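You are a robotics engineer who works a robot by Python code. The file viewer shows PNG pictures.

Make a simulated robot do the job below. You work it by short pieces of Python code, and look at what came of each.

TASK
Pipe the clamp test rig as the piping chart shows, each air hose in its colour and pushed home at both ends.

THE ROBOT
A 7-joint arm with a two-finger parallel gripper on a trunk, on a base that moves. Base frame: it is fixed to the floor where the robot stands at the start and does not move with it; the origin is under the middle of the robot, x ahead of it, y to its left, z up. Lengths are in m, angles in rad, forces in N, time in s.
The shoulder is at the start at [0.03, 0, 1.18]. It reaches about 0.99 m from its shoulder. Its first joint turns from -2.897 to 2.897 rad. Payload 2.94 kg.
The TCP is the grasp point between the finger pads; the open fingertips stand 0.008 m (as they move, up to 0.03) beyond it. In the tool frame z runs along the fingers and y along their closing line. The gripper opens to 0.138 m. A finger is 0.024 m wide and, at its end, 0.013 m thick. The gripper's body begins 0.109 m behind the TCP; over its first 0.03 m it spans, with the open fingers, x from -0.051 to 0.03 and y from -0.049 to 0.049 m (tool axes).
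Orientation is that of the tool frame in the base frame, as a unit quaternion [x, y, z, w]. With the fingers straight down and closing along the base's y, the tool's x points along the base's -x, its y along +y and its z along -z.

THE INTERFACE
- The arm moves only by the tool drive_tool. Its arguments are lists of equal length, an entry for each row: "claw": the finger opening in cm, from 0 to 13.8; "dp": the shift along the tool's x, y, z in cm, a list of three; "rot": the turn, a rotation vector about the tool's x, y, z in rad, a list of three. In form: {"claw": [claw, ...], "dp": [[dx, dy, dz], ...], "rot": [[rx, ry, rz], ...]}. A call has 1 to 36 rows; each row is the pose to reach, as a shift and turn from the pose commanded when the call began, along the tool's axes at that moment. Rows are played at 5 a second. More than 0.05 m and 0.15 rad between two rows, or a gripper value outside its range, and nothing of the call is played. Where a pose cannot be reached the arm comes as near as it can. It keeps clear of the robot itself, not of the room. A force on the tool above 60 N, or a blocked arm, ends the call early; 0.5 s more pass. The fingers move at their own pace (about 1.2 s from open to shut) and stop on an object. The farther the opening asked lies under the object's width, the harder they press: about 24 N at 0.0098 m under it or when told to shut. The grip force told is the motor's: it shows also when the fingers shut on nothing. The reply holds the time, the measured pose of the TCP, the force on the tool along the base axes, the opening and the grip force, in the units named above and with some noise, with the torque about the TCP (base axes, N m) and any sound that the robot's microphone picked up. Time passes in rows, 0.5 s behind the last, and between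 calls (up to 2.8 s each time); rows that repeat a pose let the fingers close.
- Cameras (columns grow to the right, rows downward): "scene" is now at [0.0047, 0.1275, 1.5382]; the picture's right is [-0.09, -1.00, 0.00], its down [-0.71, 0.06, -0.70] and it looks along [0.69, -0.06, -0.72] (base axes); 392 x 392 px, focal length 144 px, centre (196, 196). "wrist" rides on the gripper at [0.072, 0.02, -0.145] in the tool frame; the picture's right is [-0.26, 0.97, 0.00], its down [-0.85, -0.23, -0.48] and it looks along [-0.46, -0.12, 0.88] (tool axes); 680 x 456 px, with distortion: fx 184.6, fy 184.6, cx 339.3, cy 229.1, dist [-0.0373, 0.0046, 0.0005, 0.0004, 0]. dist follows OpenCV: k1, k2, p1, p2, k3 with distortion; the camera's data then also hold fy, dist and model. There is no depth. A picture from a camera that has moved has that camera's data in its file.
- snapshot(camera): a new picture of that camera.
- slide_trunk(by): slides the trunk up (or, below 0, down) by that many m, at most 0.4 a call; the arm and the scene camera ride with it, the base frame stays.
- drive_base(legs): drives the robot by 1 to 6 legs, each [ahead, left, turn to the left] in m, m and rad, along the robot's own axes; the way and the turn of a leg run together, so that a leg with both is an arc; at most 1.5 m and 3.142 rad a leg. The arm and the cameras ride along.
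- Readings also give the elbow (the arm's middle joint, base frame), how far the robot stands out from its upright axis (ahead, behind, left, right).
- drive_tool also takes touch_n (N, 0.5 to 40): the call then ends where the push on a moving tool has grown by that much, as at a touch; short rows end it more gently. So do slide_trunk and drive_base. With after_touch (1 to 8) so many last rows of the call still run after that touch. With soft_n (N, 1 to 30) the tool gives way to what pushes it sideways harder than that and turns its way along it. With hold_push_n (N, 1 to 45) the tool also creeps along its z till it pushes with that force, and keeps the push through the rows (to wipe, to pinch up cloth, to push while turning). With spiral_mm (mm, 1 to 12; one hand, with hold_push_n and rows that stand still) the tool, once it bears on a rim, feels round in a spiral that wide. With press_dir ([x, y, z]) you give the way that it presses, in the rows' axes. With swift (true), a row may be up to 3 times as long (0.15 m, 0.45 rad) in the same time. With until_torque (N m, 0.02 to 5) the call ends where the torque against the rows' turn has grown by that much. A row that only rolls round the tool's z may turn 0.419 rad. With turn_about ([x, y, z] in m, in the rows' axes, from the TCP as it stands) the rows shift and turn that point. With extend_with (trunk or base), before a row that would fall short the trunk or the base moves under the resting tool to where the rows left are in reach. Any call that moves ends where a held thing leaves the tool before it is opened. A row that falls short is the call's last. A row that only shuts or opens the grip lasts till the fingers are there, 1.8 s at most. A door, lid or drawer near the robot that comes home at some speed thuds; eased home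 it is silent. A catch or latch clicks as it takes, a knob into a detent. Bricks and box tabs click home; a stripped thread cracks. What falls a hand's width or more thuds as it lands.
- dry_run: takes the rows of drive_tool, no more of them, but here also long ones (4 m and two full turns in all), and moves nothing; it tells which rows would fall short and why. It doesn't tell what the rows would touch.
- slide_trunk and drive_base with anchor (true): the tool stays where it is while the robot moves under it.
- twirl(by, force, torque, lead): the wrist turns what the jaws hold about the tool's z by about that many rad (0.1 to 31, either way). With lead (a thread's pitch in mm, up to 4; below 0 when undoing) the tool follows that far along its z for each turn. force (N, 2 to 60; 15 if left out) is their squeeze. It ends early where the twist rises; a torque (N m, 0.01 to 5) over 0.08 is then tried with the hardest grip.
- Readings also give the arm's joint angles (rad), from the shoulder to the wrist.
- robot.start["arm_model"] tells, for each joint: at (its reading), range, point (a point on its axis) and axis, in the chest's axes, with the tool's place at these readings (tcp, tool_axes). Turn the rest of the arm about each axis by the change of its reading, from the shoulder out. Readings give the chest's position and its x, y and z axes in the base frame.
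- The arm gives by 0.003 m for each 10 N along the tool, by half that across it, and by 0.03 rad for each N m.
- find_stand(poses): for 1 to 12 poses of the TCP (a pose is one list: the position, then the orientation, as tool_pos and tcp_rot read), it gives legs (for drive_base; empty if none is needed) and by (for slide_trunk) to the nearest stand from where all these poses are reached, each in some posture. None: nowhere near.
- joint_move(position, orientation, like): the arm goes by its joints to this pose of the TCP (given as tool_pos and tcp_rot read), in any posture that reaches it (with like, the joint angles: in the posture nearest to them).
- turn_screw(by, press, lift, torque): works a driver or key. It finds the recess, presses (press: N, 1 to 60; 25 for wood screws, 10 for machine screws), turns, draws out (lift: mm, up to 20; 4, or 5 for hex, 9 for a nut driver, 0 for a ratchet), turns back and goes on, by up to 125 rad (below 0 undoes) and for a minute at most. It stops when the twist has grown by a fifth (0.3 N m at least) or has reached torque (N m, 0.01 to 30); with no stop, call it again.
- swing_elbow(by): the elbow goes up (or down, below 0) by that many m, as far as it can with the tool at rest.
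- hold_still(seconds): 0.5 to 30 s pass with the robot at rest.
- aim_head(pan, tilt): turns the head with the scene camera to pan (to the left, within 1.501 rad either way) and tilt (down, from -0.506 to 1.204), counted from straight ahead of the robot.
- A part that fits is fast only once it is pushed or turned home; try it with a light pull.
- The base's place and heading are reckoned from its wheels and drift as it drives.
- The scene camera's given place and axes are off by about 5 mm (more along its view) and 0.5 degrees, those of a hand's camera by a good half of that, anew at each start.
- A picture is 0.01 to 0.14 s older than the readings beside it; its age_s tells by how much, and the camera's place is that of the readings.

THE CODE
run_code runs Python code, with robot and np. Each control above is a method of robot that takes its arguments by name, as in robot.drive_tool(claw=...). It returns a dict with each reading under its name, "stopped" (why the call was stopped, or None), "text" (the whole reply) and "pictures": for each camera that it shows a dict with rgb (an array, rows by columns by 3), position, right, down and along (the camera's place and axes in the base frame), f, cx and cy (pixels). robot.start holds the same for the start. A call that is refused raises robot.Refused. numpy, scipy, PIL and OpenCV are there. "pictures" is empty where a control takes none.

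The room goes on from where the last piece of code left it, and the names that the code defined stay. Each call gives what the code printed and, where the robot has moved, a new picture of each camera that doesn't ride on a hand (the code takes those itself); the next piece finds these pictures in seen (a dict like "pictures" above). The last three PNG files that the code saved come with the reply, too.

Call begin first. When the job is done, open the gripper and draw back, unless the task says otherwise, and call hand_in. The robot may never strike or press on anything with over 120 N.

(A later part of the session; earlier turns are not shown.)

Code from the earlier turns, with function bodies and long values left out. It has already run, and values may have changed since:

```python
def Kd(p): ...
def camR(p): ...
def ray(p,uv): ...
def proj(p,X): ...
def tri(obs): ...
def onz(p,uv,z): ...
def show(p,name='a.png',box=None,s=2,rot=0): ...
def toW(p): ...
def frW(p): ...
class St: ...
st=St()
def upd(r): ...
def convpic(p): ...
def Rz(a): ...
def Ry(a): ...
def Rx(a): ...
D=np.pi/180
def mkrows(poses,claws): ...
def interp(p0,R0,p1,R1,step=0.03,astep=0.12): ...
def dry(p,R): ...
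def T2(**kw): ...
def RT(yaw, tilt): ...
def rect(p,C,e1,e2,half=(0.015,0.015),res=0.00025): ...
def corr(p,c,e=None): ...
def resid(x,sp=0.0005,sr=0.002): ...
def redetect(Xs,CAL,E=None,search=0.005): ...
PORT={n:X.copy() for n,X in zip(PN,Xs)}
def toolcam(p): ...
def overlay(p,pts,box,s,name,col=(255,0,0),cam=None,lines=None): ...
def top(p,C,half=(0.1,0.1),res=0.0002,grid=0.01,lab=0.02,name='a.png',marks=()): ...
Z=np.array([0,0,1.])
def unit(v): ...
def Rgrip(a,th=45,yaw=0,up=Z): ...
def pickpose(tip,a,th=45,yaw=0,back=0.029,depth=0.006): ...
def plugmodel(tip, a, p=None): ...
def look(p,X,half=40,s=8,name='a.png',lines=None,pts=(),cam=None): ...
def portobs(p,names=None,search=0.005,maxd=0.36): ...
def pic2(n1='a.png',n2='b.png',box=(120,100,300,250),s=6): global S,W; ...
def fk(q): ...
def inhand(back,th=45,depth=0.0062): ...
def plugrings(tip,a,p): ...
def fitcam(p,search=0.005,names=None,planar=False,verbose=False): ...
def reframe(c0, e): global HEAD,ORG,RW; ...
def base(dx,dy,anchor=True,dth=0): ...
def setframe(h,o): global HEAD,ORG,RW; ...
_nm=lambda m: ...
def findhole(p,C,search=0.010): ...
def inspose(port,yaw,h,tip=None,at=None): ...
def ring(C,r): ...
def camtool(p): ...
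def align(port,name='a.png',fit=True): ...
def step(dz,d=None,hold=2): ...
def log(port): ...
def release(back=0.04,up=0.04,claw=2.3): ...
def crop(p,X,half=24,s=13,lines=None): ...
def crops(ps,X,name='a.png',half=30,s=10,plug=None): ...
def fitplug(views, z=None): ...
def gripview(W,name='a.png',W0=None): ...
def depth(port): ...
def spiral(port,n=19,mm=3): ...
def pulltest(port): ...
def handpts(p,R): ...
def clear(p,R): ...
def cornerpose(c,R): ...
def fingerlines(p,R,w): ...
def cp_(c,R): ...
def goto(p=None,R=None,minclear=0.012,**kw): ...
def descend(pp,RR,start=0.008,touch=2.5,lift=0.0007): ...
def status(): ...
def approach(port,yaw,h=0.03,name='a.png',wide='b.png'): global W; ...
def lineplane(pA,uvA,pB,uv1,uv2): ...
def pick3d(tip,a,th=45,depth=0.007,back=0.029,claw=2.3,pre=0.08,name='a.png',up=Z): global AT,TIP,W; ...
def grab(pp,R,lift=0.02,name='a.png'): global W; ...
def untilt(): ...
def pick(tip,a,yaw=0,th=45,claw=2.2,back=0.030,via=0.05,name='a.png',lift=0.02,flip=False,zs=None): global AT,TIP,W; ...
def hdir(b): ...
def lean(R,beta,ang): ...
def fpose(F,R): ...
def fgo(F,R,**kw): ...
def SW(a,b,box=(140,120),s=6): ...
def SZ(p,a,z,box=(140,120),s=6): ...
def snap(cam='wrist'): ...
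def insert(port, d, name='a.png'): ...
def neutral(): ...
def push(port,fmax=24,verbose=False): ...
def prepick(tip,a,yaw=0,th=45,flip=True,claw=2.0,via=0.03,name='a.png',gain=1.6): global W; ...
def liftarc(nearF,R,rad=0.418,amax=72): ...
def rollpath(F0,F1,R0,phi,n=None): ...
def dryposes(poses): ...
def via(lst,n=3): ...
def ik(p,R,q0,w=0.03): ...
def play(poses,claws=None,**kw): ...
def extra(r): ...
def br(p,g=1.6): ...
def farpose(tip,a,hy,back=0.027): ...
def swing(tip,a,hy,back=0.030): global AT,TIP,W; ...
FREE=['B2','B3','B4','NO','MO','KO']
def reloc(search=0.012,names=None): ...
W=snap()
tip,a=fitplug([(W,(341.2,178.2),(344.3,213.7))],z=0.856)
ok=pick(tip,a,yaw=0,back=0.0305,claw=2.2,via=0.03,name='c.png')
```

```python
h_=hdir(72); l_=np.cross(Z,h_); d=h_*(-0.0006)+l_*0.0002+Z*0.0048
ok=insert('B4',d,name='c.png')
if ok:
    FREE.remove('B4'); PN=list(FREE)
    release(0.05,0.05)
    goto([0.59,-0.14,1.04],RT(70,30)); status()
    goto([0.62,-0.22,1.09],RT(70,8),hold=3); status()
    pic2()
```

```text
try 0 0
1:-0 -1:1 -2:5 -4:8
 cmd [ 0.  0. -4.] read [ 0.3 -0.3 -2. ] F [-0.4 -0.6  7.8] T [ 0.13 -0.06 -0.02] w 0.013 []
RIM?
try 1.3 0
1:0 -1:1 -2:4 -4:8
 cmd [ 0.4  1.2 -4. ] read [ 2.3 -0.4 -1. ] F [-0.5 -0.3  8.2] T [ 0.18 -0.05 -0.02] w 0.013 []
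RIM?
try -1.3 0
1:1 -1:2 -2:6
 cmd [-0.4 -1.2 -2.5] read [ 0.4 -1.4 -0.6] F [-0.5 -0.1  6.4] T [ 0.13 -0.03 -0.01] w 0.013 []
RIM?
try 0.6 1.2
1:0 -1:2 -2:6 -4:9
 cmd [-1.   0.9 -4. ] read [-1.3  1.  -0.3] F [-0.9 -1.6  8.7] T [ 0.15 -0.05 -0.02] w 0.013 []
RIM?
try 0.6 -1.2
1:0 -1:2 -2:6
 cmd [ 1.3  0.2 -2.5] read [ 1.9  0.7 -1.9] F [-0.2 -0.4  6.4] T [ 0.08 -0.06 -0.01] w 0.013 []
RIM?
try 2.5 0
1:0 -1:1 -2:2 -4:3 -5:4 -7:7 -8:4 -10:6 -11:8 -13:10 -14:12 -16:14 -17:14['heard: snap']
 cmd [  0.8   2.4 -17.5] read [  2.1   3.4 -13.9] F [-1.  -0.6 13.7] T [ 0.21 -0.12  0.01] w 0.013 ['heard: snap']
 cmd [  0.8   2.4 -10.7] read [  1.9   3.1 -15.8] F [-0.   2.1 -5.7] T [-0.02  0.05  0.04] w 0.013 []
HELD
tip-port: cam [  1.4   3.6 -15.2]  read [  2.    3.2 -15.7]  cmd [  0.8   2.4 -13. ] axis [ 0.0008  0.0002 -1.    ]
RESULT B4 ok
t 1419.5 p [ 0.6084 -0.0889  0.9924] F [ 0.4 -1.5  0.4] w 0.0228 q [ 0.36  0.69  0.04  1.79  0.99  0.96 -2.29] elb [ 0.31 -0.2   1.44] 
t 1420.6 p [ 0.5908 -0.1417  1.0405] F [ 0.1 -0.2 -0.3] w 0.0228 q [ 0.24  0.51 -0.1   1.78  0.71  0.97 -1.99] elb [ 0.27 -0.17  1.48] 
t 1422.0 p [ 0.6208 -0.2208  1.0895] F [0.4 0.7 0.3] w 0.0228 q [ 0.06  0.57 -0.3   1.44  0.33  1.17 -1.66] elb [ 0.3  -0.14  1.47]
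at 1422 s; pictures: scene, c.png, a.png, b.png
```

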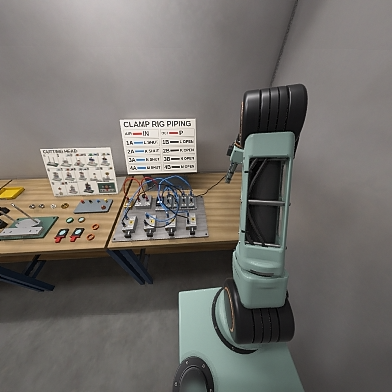

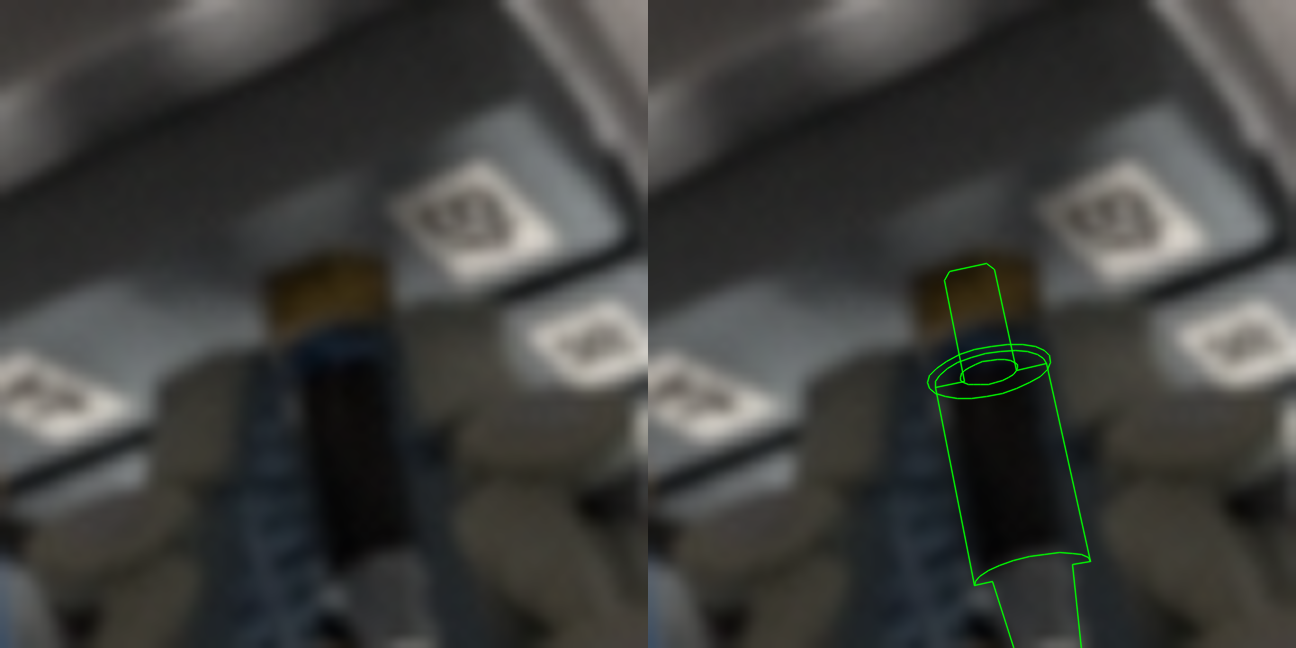

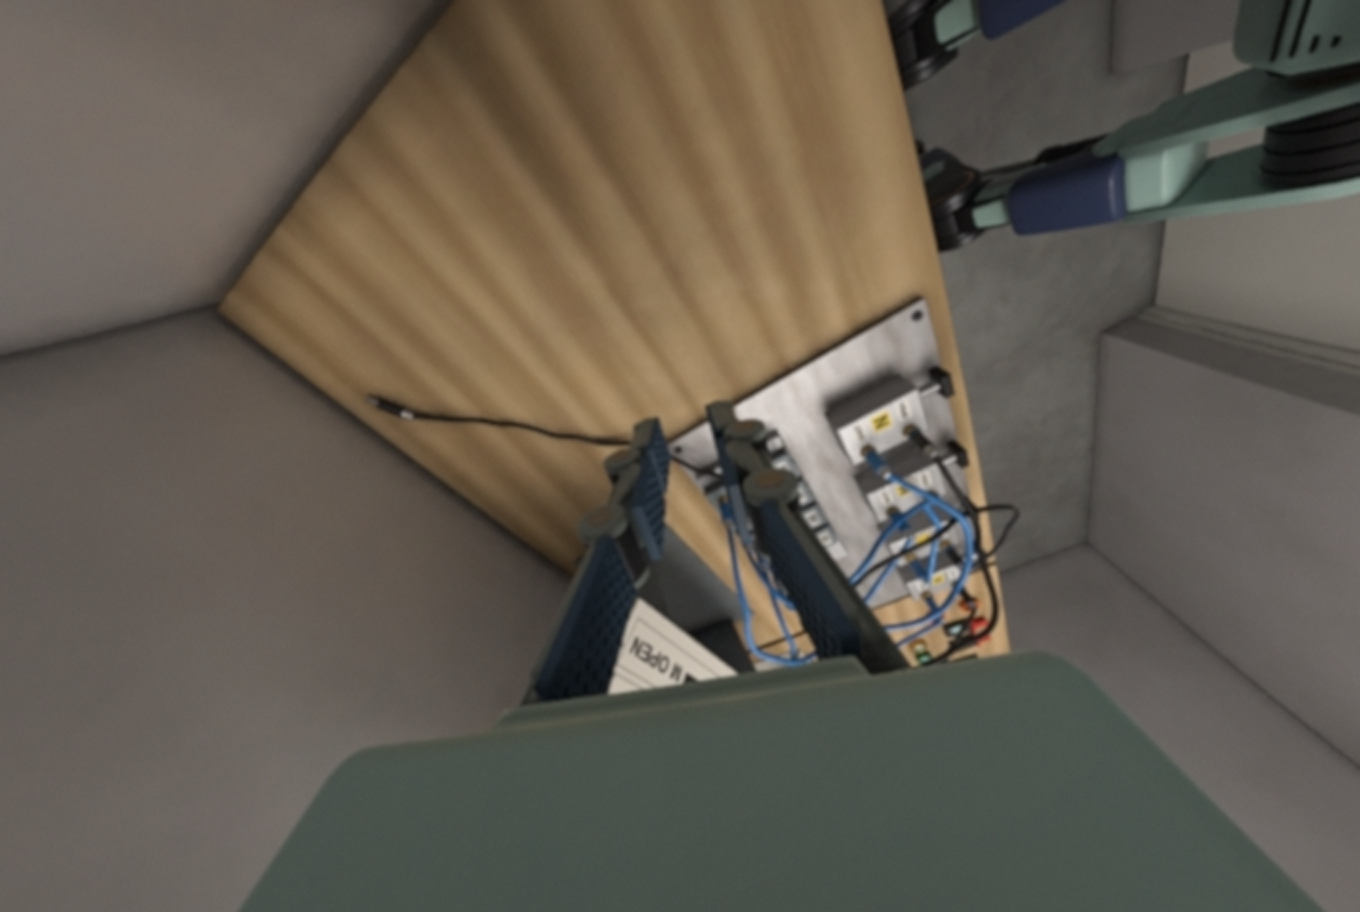

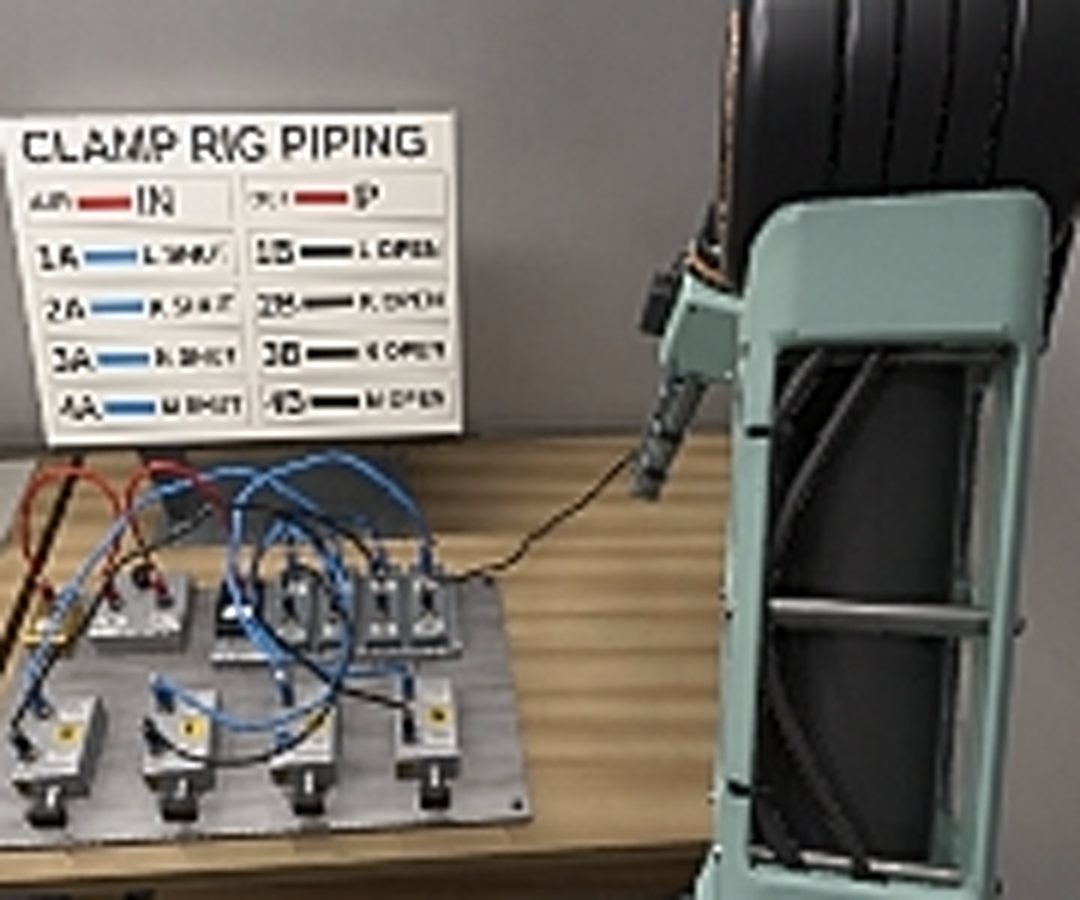

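```python
status()
W=snap(); show(br(W,1.4),'a.png',s=2)
tip,a=fitplug([(W,(183.5,199.3),(206.5,208.3))],z=0.856)
crops([br(W,1.5)],tip-a*0.02,'b.png',half=30,s=12,plug=(tip,a))
for hy in (-20,-25,-30,-35,-40,-45,-50):
    pp,RR=farpose(tip,a,hy,back=0.03); print(hy,pp,clear(pp,RR))
print(toW(st.r['chest position']))
S=snap('scene'); show(S,'c.png',s=3)
```

```text
t 1422.0 p [ 0.6208 -0.2208  1.0895] F [0.4 0.7 0.3] w 0.0228 q [ 0.06  0.57 -0.3   1.44  0.33  1.17 -1.66] elb [ 0.3  -0.14  1.47] 
len 0.04627084299396859
tip [ 0.9319 -0.3415  0.856 ] a [ 0.425  -0.9052 -0.    ] pitch 0.0 yaw -64.8
-20 [ 0.9074 -0.3101  0.879 ] {'chart': np.float64(0.114), 'wall': np.float64(0.146), 'reach': np.float64(0.672)}
-25 [ 0.9079 -0.3091  0.879 ] {'chart': np.float64(0.097), 'wall': np.float64(0.146), 'reach': np.float64(0.676)}
-30 [ 0.9084 -0.3081  0.879 ] {'chart': np.float64(0.081), 'wall': np.float64(0.146), 'reach': np.float64(0.681)}
-35 [ 0.9089 -0.3072  0.879 ] {'chart': np.float64(0.065), 'wall': np.float64(0.146), 'reach': np.float64(0.689)}
-40 [ 0.9096 -0.3063  0.879 ] {'chart': np.float64(0.051), 'wall': np.float64(0.146), 'reach': np.float64(0.698)}
-45 [ 0.9103 -0.3055  0.879 ] {'chart': np.float64(0.039), 'wall': np.float64(0.146), 'reach': np.float64(0.709)}
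-50 [ 0.9112 -0.3048  0.879 ] {'chart': np.float64(0.02), 'wall': np.float64(0.147), 'reach': np.float64(0.721)}
[ 0.0466 -0.1165  1.183 ]
at 1422 s; pictures: a.png, b.png, c.png
```

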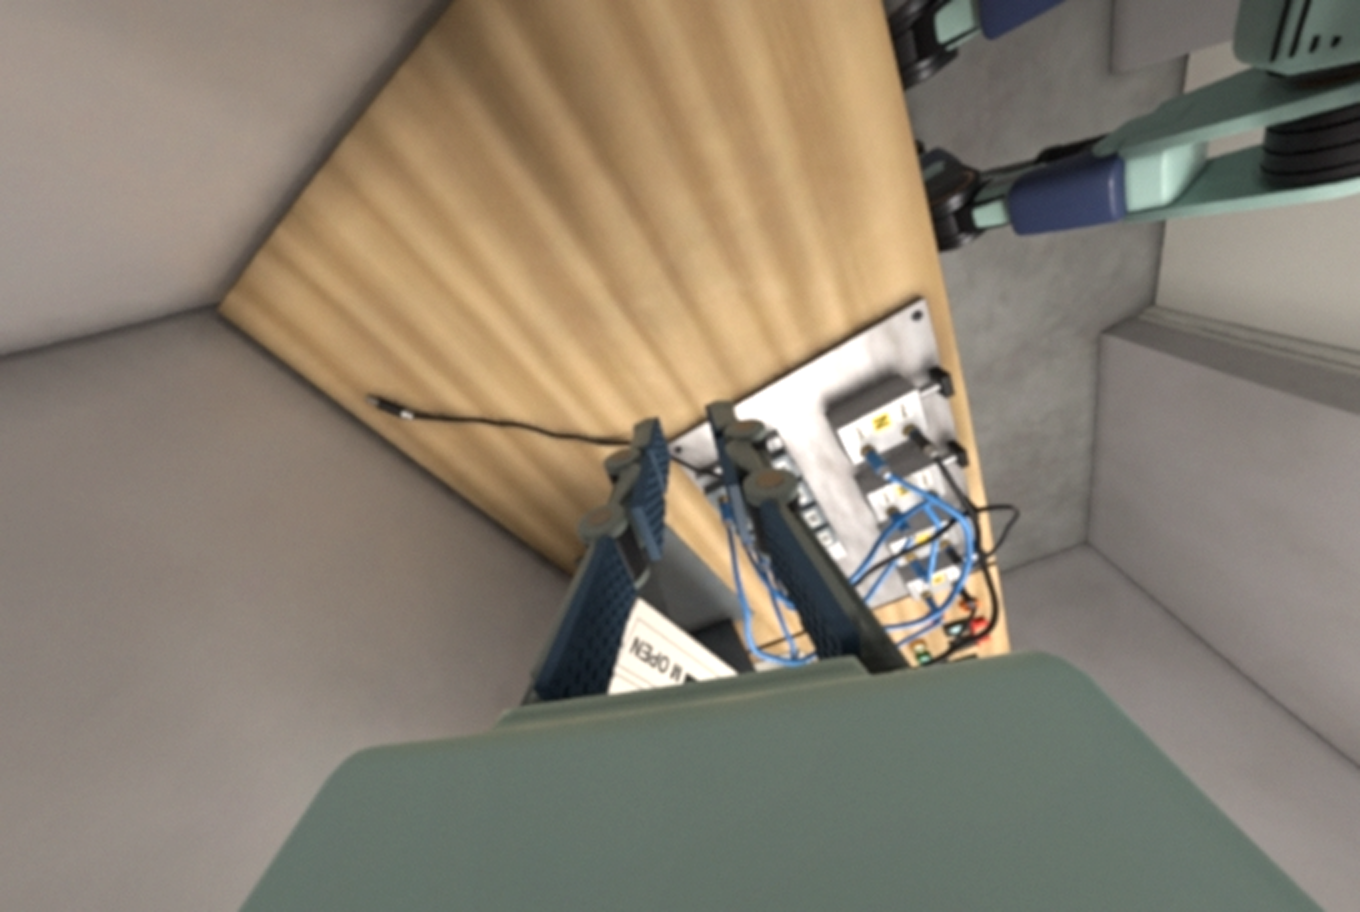

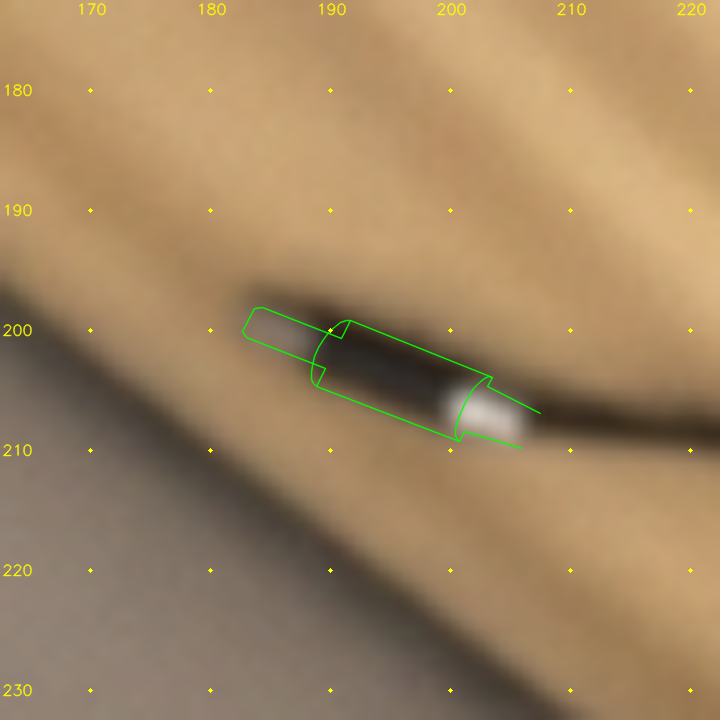

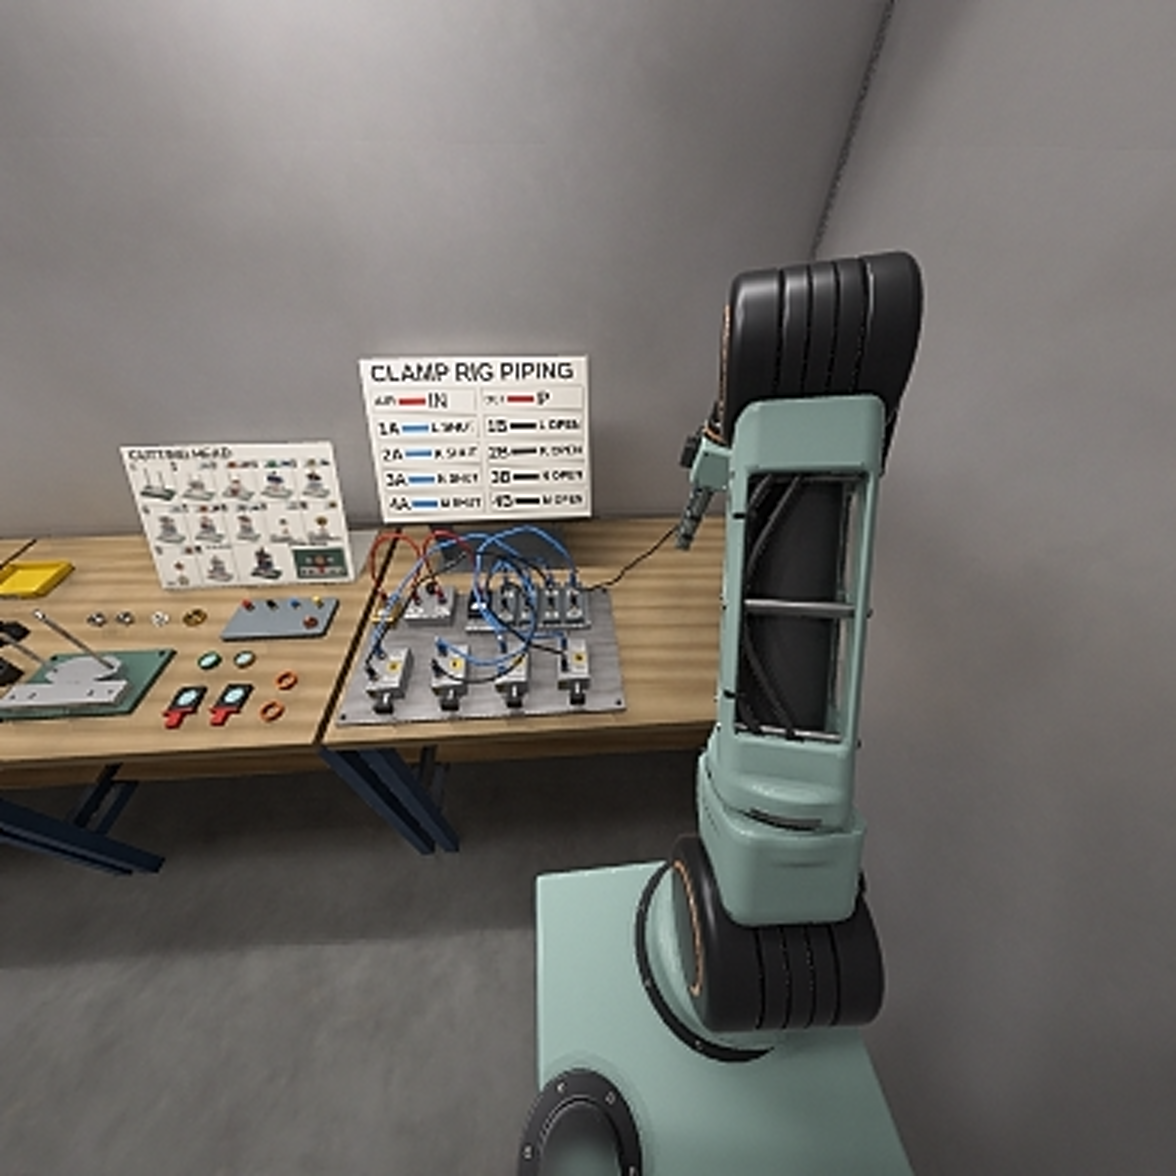

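```python
goto([0.66,-0.22,1.08],RT(110,0),claw=3.4); status()
goto([0.74,-0.24,1.03],RT(150,-35)); status()
pp,RR=farpose(tip,a,-38,back=0.03); print(pp,clear(pp,RR))
goto(pp+Z*0.04,RR,hold=2); status()
W=snap(); crops([br(W,1.5)],tip-a*0.02,'a.png',half=36,s=12,plug=(tip,a)); show(br(W,1.3),'b.png')
```

```text
t 1423.7 p [ 0.6607 -0.2195  1.0785] F [ 0.4 -0.1 -0.4] w 0.0335 q [ 0.08  0.69 -0.18  1.24  0.12  1.23 -2.17] elb [ 0.33 -0.14  1.44] 
t 1425.6 p [ 0.7402 -0.2384  1.0297] F [-0.5 -0.4  0.2] w 0.0335 q [-0.12  0.65 -0.29  1.64 -0.27  0.32 -2.44] elb [ 0.32 -0.1   1.45] 
[ 0.9093 -0.3067  0.879 ] {'chart': np.float64(0.056), 'wall': np.float64(0.146), 'reach': np.float64(0.695)}
t 1428.0 p [ 0.9099 -0.3069  0.9202] F [0.3 0.6 0.3] w 0.0335 q [-0.02  1.34 -0.38  0.72 -0.26  0.48 -2.22] elb [ 0.43 -0.12  1.24]
at 1428 s; pictures: scene, a.png, b.png
```

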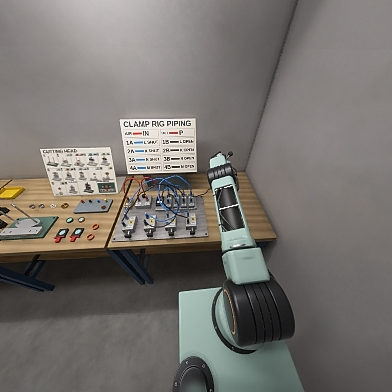

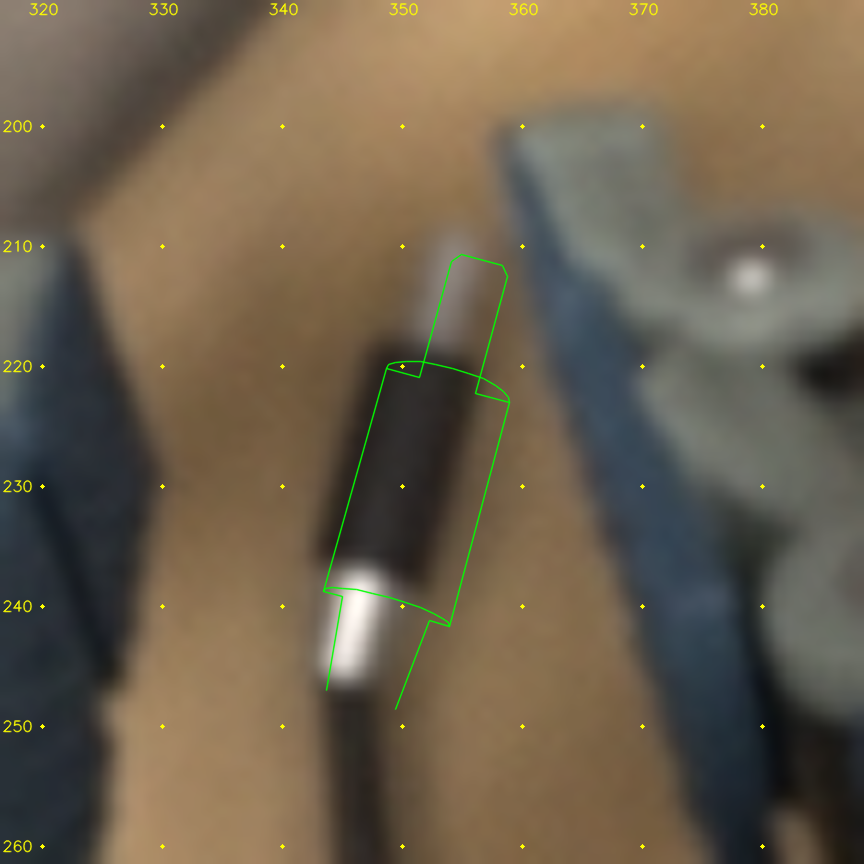

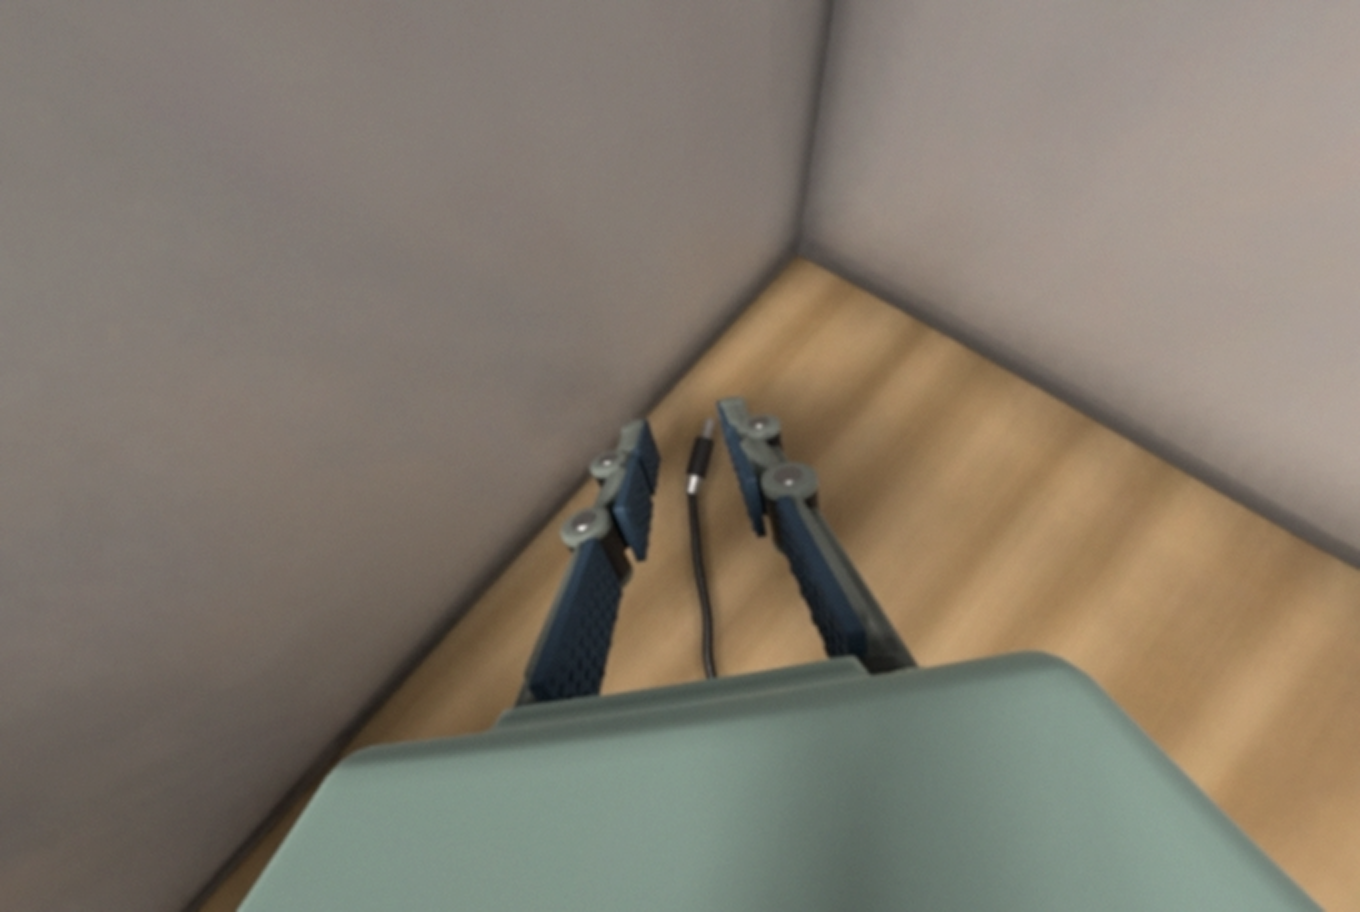

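```python
tip,a=fitplug([(W,(354.6,208.8),(345.0,246.3))],z=0.856)
swing(tip,a,-38)
```

```text
len 0.048726249133916676
tip [ 0.9357 -0.3418  0.856 ] a [ 0.4432 -0.8964  0.    ] pitch -0.0 yaw -63.7
[ 0.9126 -0.3072  0.879 ] {'chart': np.float64(0.056), 'wall': np.float64(0.145), 'reach': np.float64(0.699)}
None
0.0289 [-0.5  1.2  0.7]
0.0195 [ 0.   0.4 -0.2]
0.013 [-0.1 -0.  -0.3]
0.02 [-0.1  1.   0.2]
t 1435.9 p [ 0.9123 -0.3076  0.8806] F [-0.1  1.   0.2] w 0.02 q [ 0.    1.45 -0.37  0.6  -0.27  0.5  -2.2 ] elb [ 0.44 -0.13  1.19]
at 1436 s; pictures: scene, a.png
```

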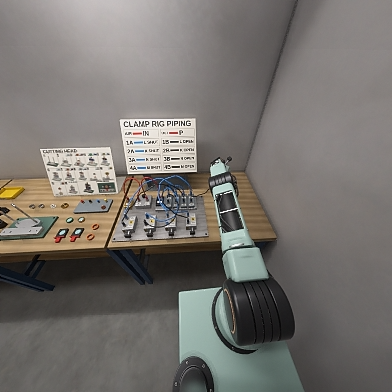

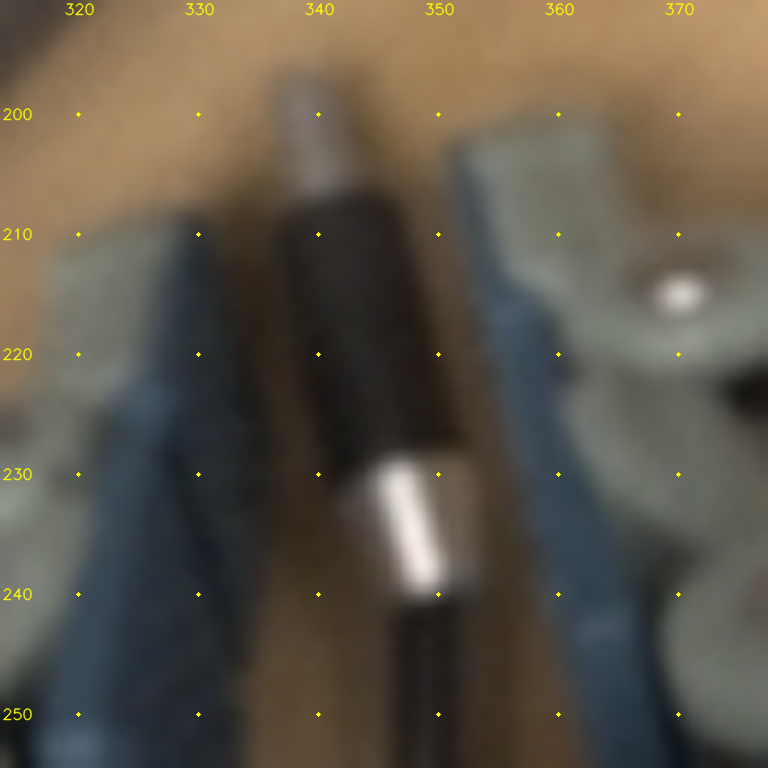

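```python
tip,a=fitplug([(W,(338.6,196.2),(349.0,240.2))],z=0.856)
crops([W],tip-a*0.024,'b.png',half=32,s=12,plug=(tip,a))
yw=-38-np.arctan2(a[1],a[0])/D; print(yw)
ok=pick(tip,a,yaw=yw if abs(yw)<6 else np.sign(yw)*6,back=0.0305,claw=2.3,via=0.012); print(ok)
```

```text
len 0.04941659582873159
tip [ 0.9496 -0.3349  0.856 ] a [ 0.802  -0.5973  0.    ] pitch -0.0 yaw -36.7
-1.320768716710937
pick [ 0.9152 -0.3089  0.879 ] {'chart': np.float64(0.058), 'wall': np.float64(0.144), 'reach': np.float64(0.701)}
touch dz 0.0006
t 1442.3 p [ 0.9145 -0.3088  0.8984] F [-0.5  0.5 -0.4] w 0.0127 q [ 0.01  1.42 -0.36  0.6  -0.28  0.52 -2.23] elb [ 0.43 -0.13  1.2 ] 
True
at 1442 s; pictures: scene, b.png, a.png
```

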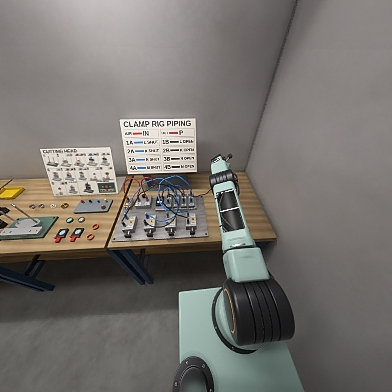

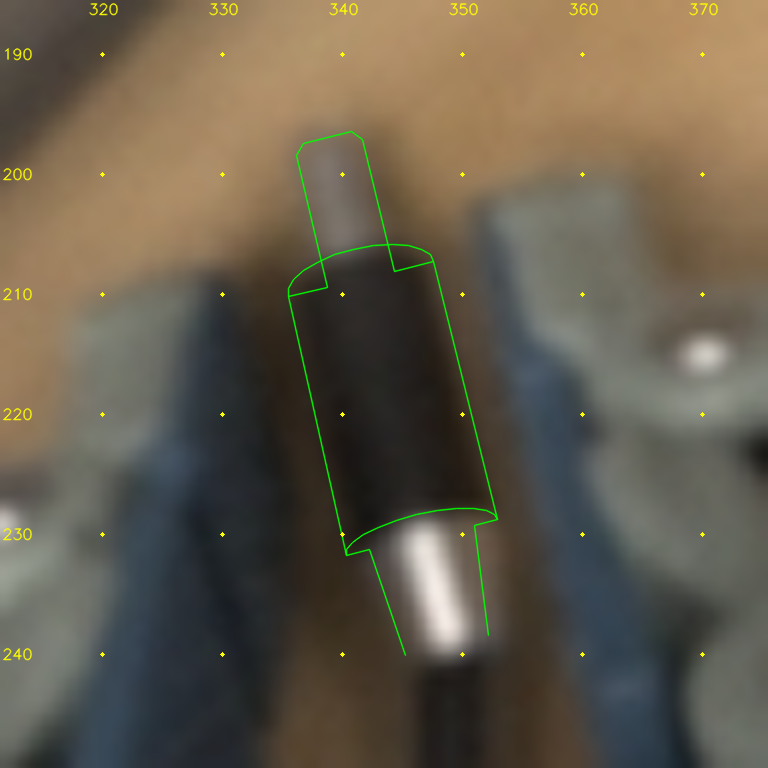

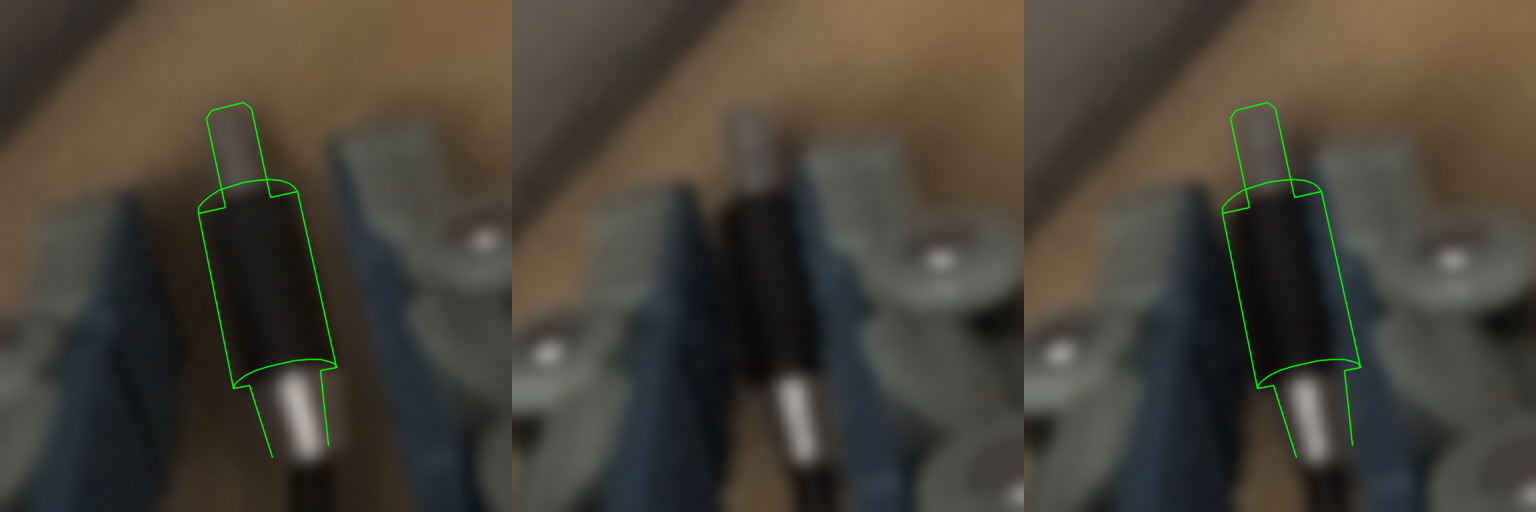

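```python
print(PORT['B4'],PORT['MO'],PORT['MS'],PORT['NO'],PORT['LO'])
fgo([0.83,-0.30,0.95],RT(140,-45))
fgo([0.72,-0.28,1.04],RT(115,-30))
fgo([0.61,-0.19,1.12],RT(80,-5))
W=snap(); show(br(W,1.2),'a.png'); gripview(W,'b.png')
S=snap('scene'); show(S,'c.png',box=(100,110,260,260),s=6)
```

```text
[ 0.6292 -0.0225  0.9094] [0.4815 0.1154 0.9135] [0.5275 0.1141 0.9137] [0.4781 0.0053 0.9136] [0.485  0.2255 0.9132]
t 1444.0 p [ 0.8341 -0.3037  0.9721] F [-0.  -0.4  0. ] w 0.0127 q [-0.16  1.03 -0.47  1.27 -0.33  0.29 -2.12] elb [ 0.4  -0.08  1.34] 
t 1446.0 p [ 0.7233 -0.2891  1.0601] F [ 0.6  0.5 -0.3] w 0.0127 q [-0.19  0.77 -0.47  1.32 -0.17  0.83 -2.01] elb [ 0.35 -0.08  1.42] 
t 1448.3 p [ 0.607  -0.2087  1.1367] F [ 0.4 -0.4 -0.4] w 0.0127 q [-0.19  0.51 -0.47  1.42  0.15  1.25 -1.66] elb [ 0.28 -0.09  1.48]
at 1449 s; pictures: scene, a.png, b.png, c.png
```

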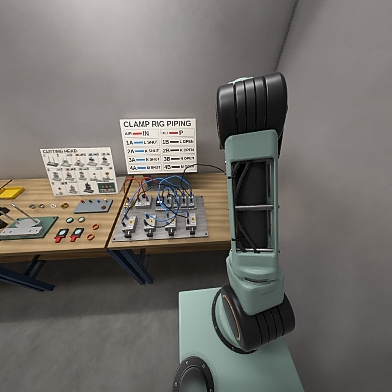

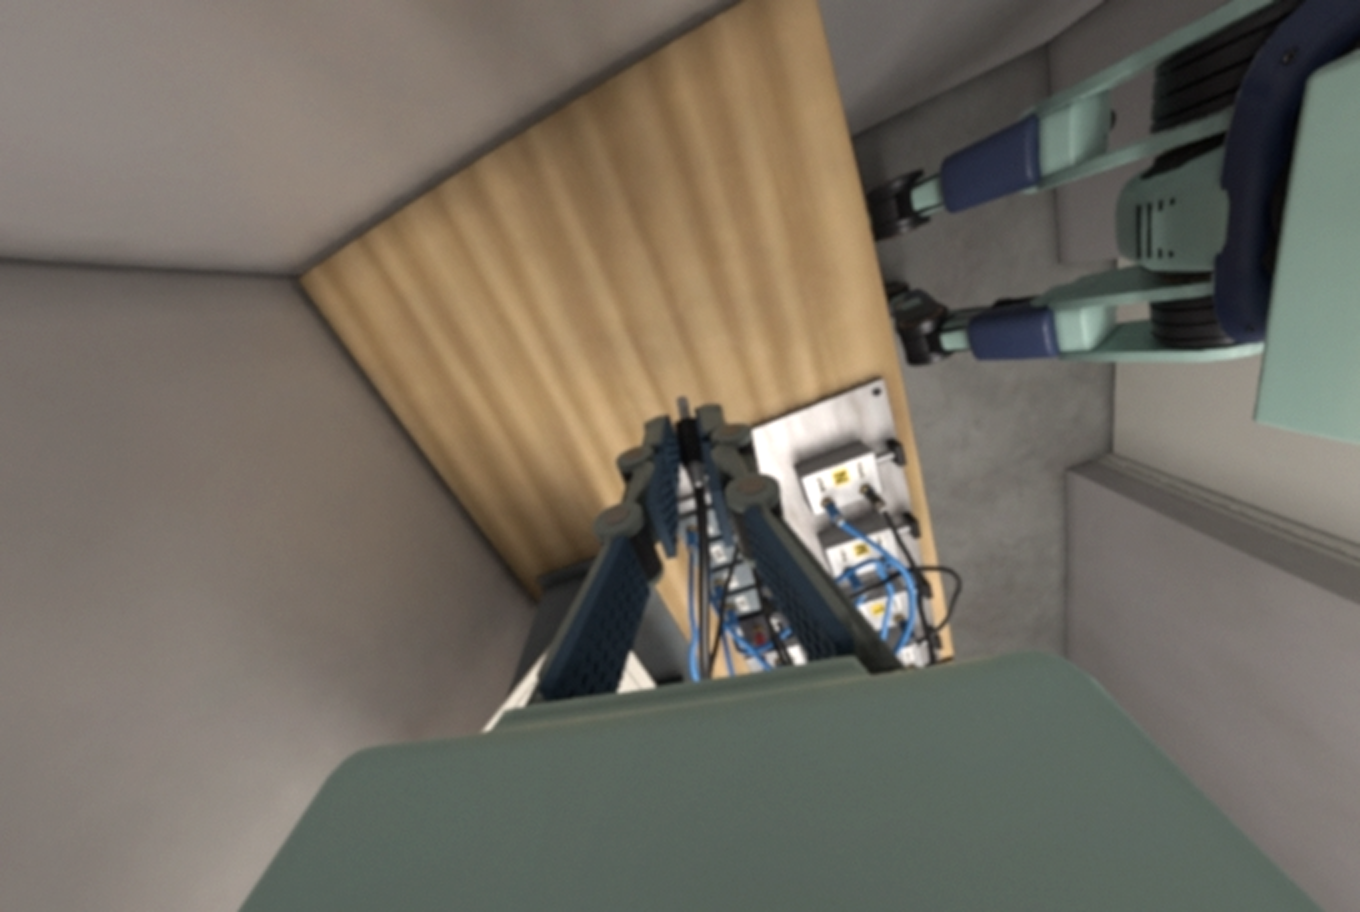

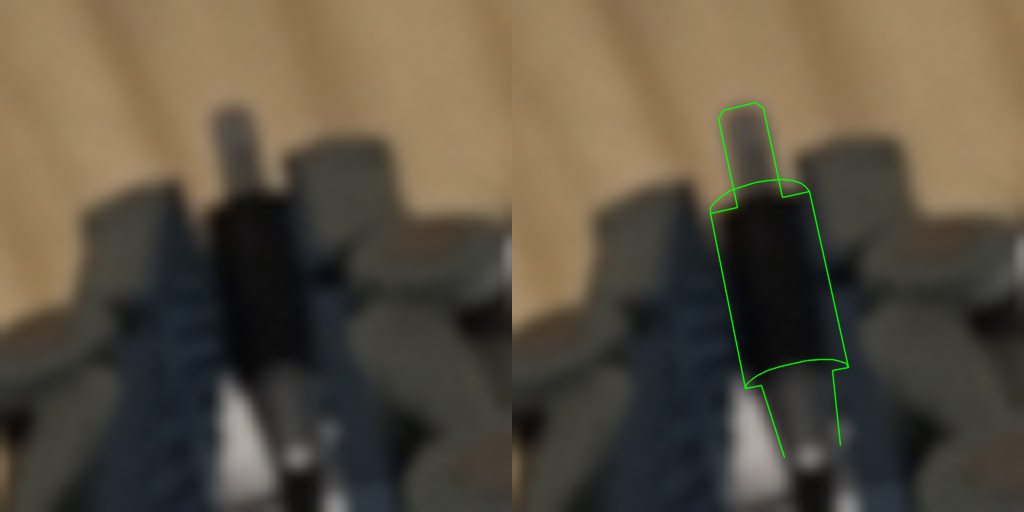

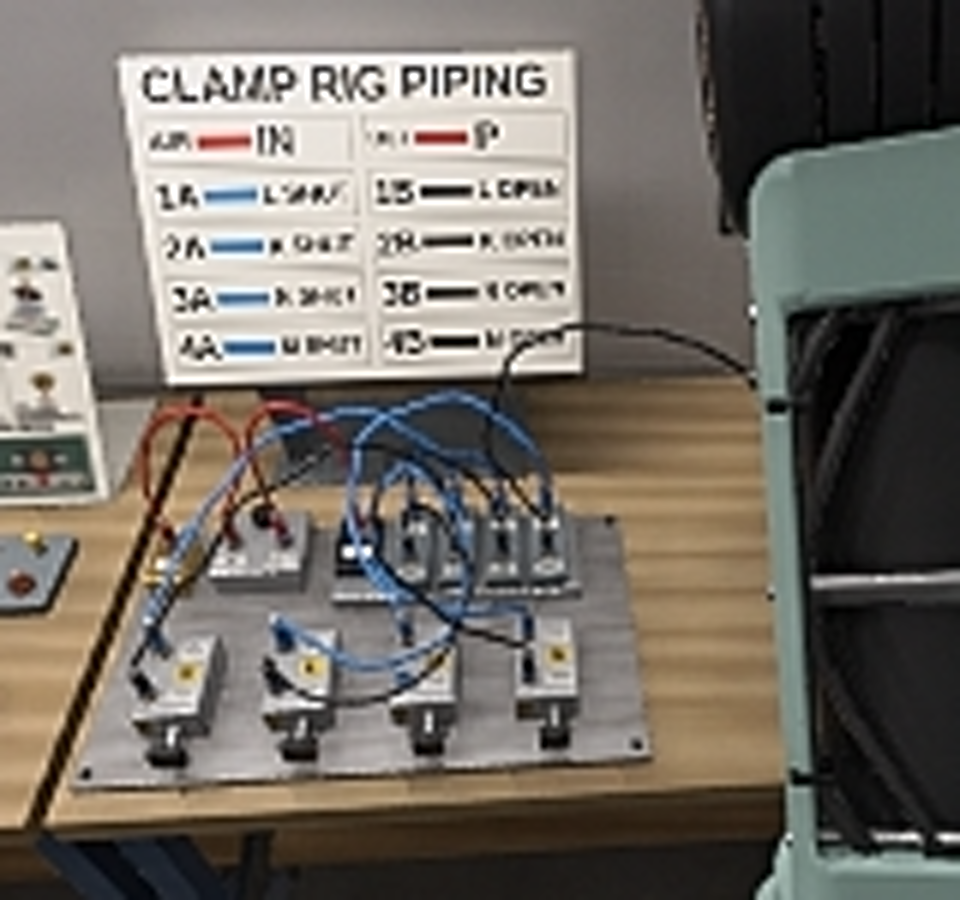

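```python
fgo([0.56,-0.05,1.16],RT(45,10))
base(-0.16,0.05,anchor=True)
W=snap(); show(br(W,1.2),'a.png'); gripview(W,'b.png')
print(portobs(W,['MO'],0.01,maxd=0.6))
S=snap('scene'); show(S,'c.png',box=(110,110,270,260),s=6)
```

```text
t 1450.7 p [ 0.5448 -0.0646  1.1712] F [-1.3  0.9 -0.2] w 0.0127 q [-0.44  0.2  -0.47  1.76  0.24  1.1  -0.89] elb [ 0.17 -0.09  1.53] 
[] chest [-0.1106 -0.0702  1.1831]
t 1454.6 p [ 0.5476 -0.0669  1.1699] F [-0.6  0.2  0.3] w 0.0127 q [-0.18  0.68 -0.46  1.05  0.44  1.37 -1.02] elb [ 0.17 -0.04  1.45] 
[]
at 1455 s; pictures: scene, a.png, b.png, c.png
```

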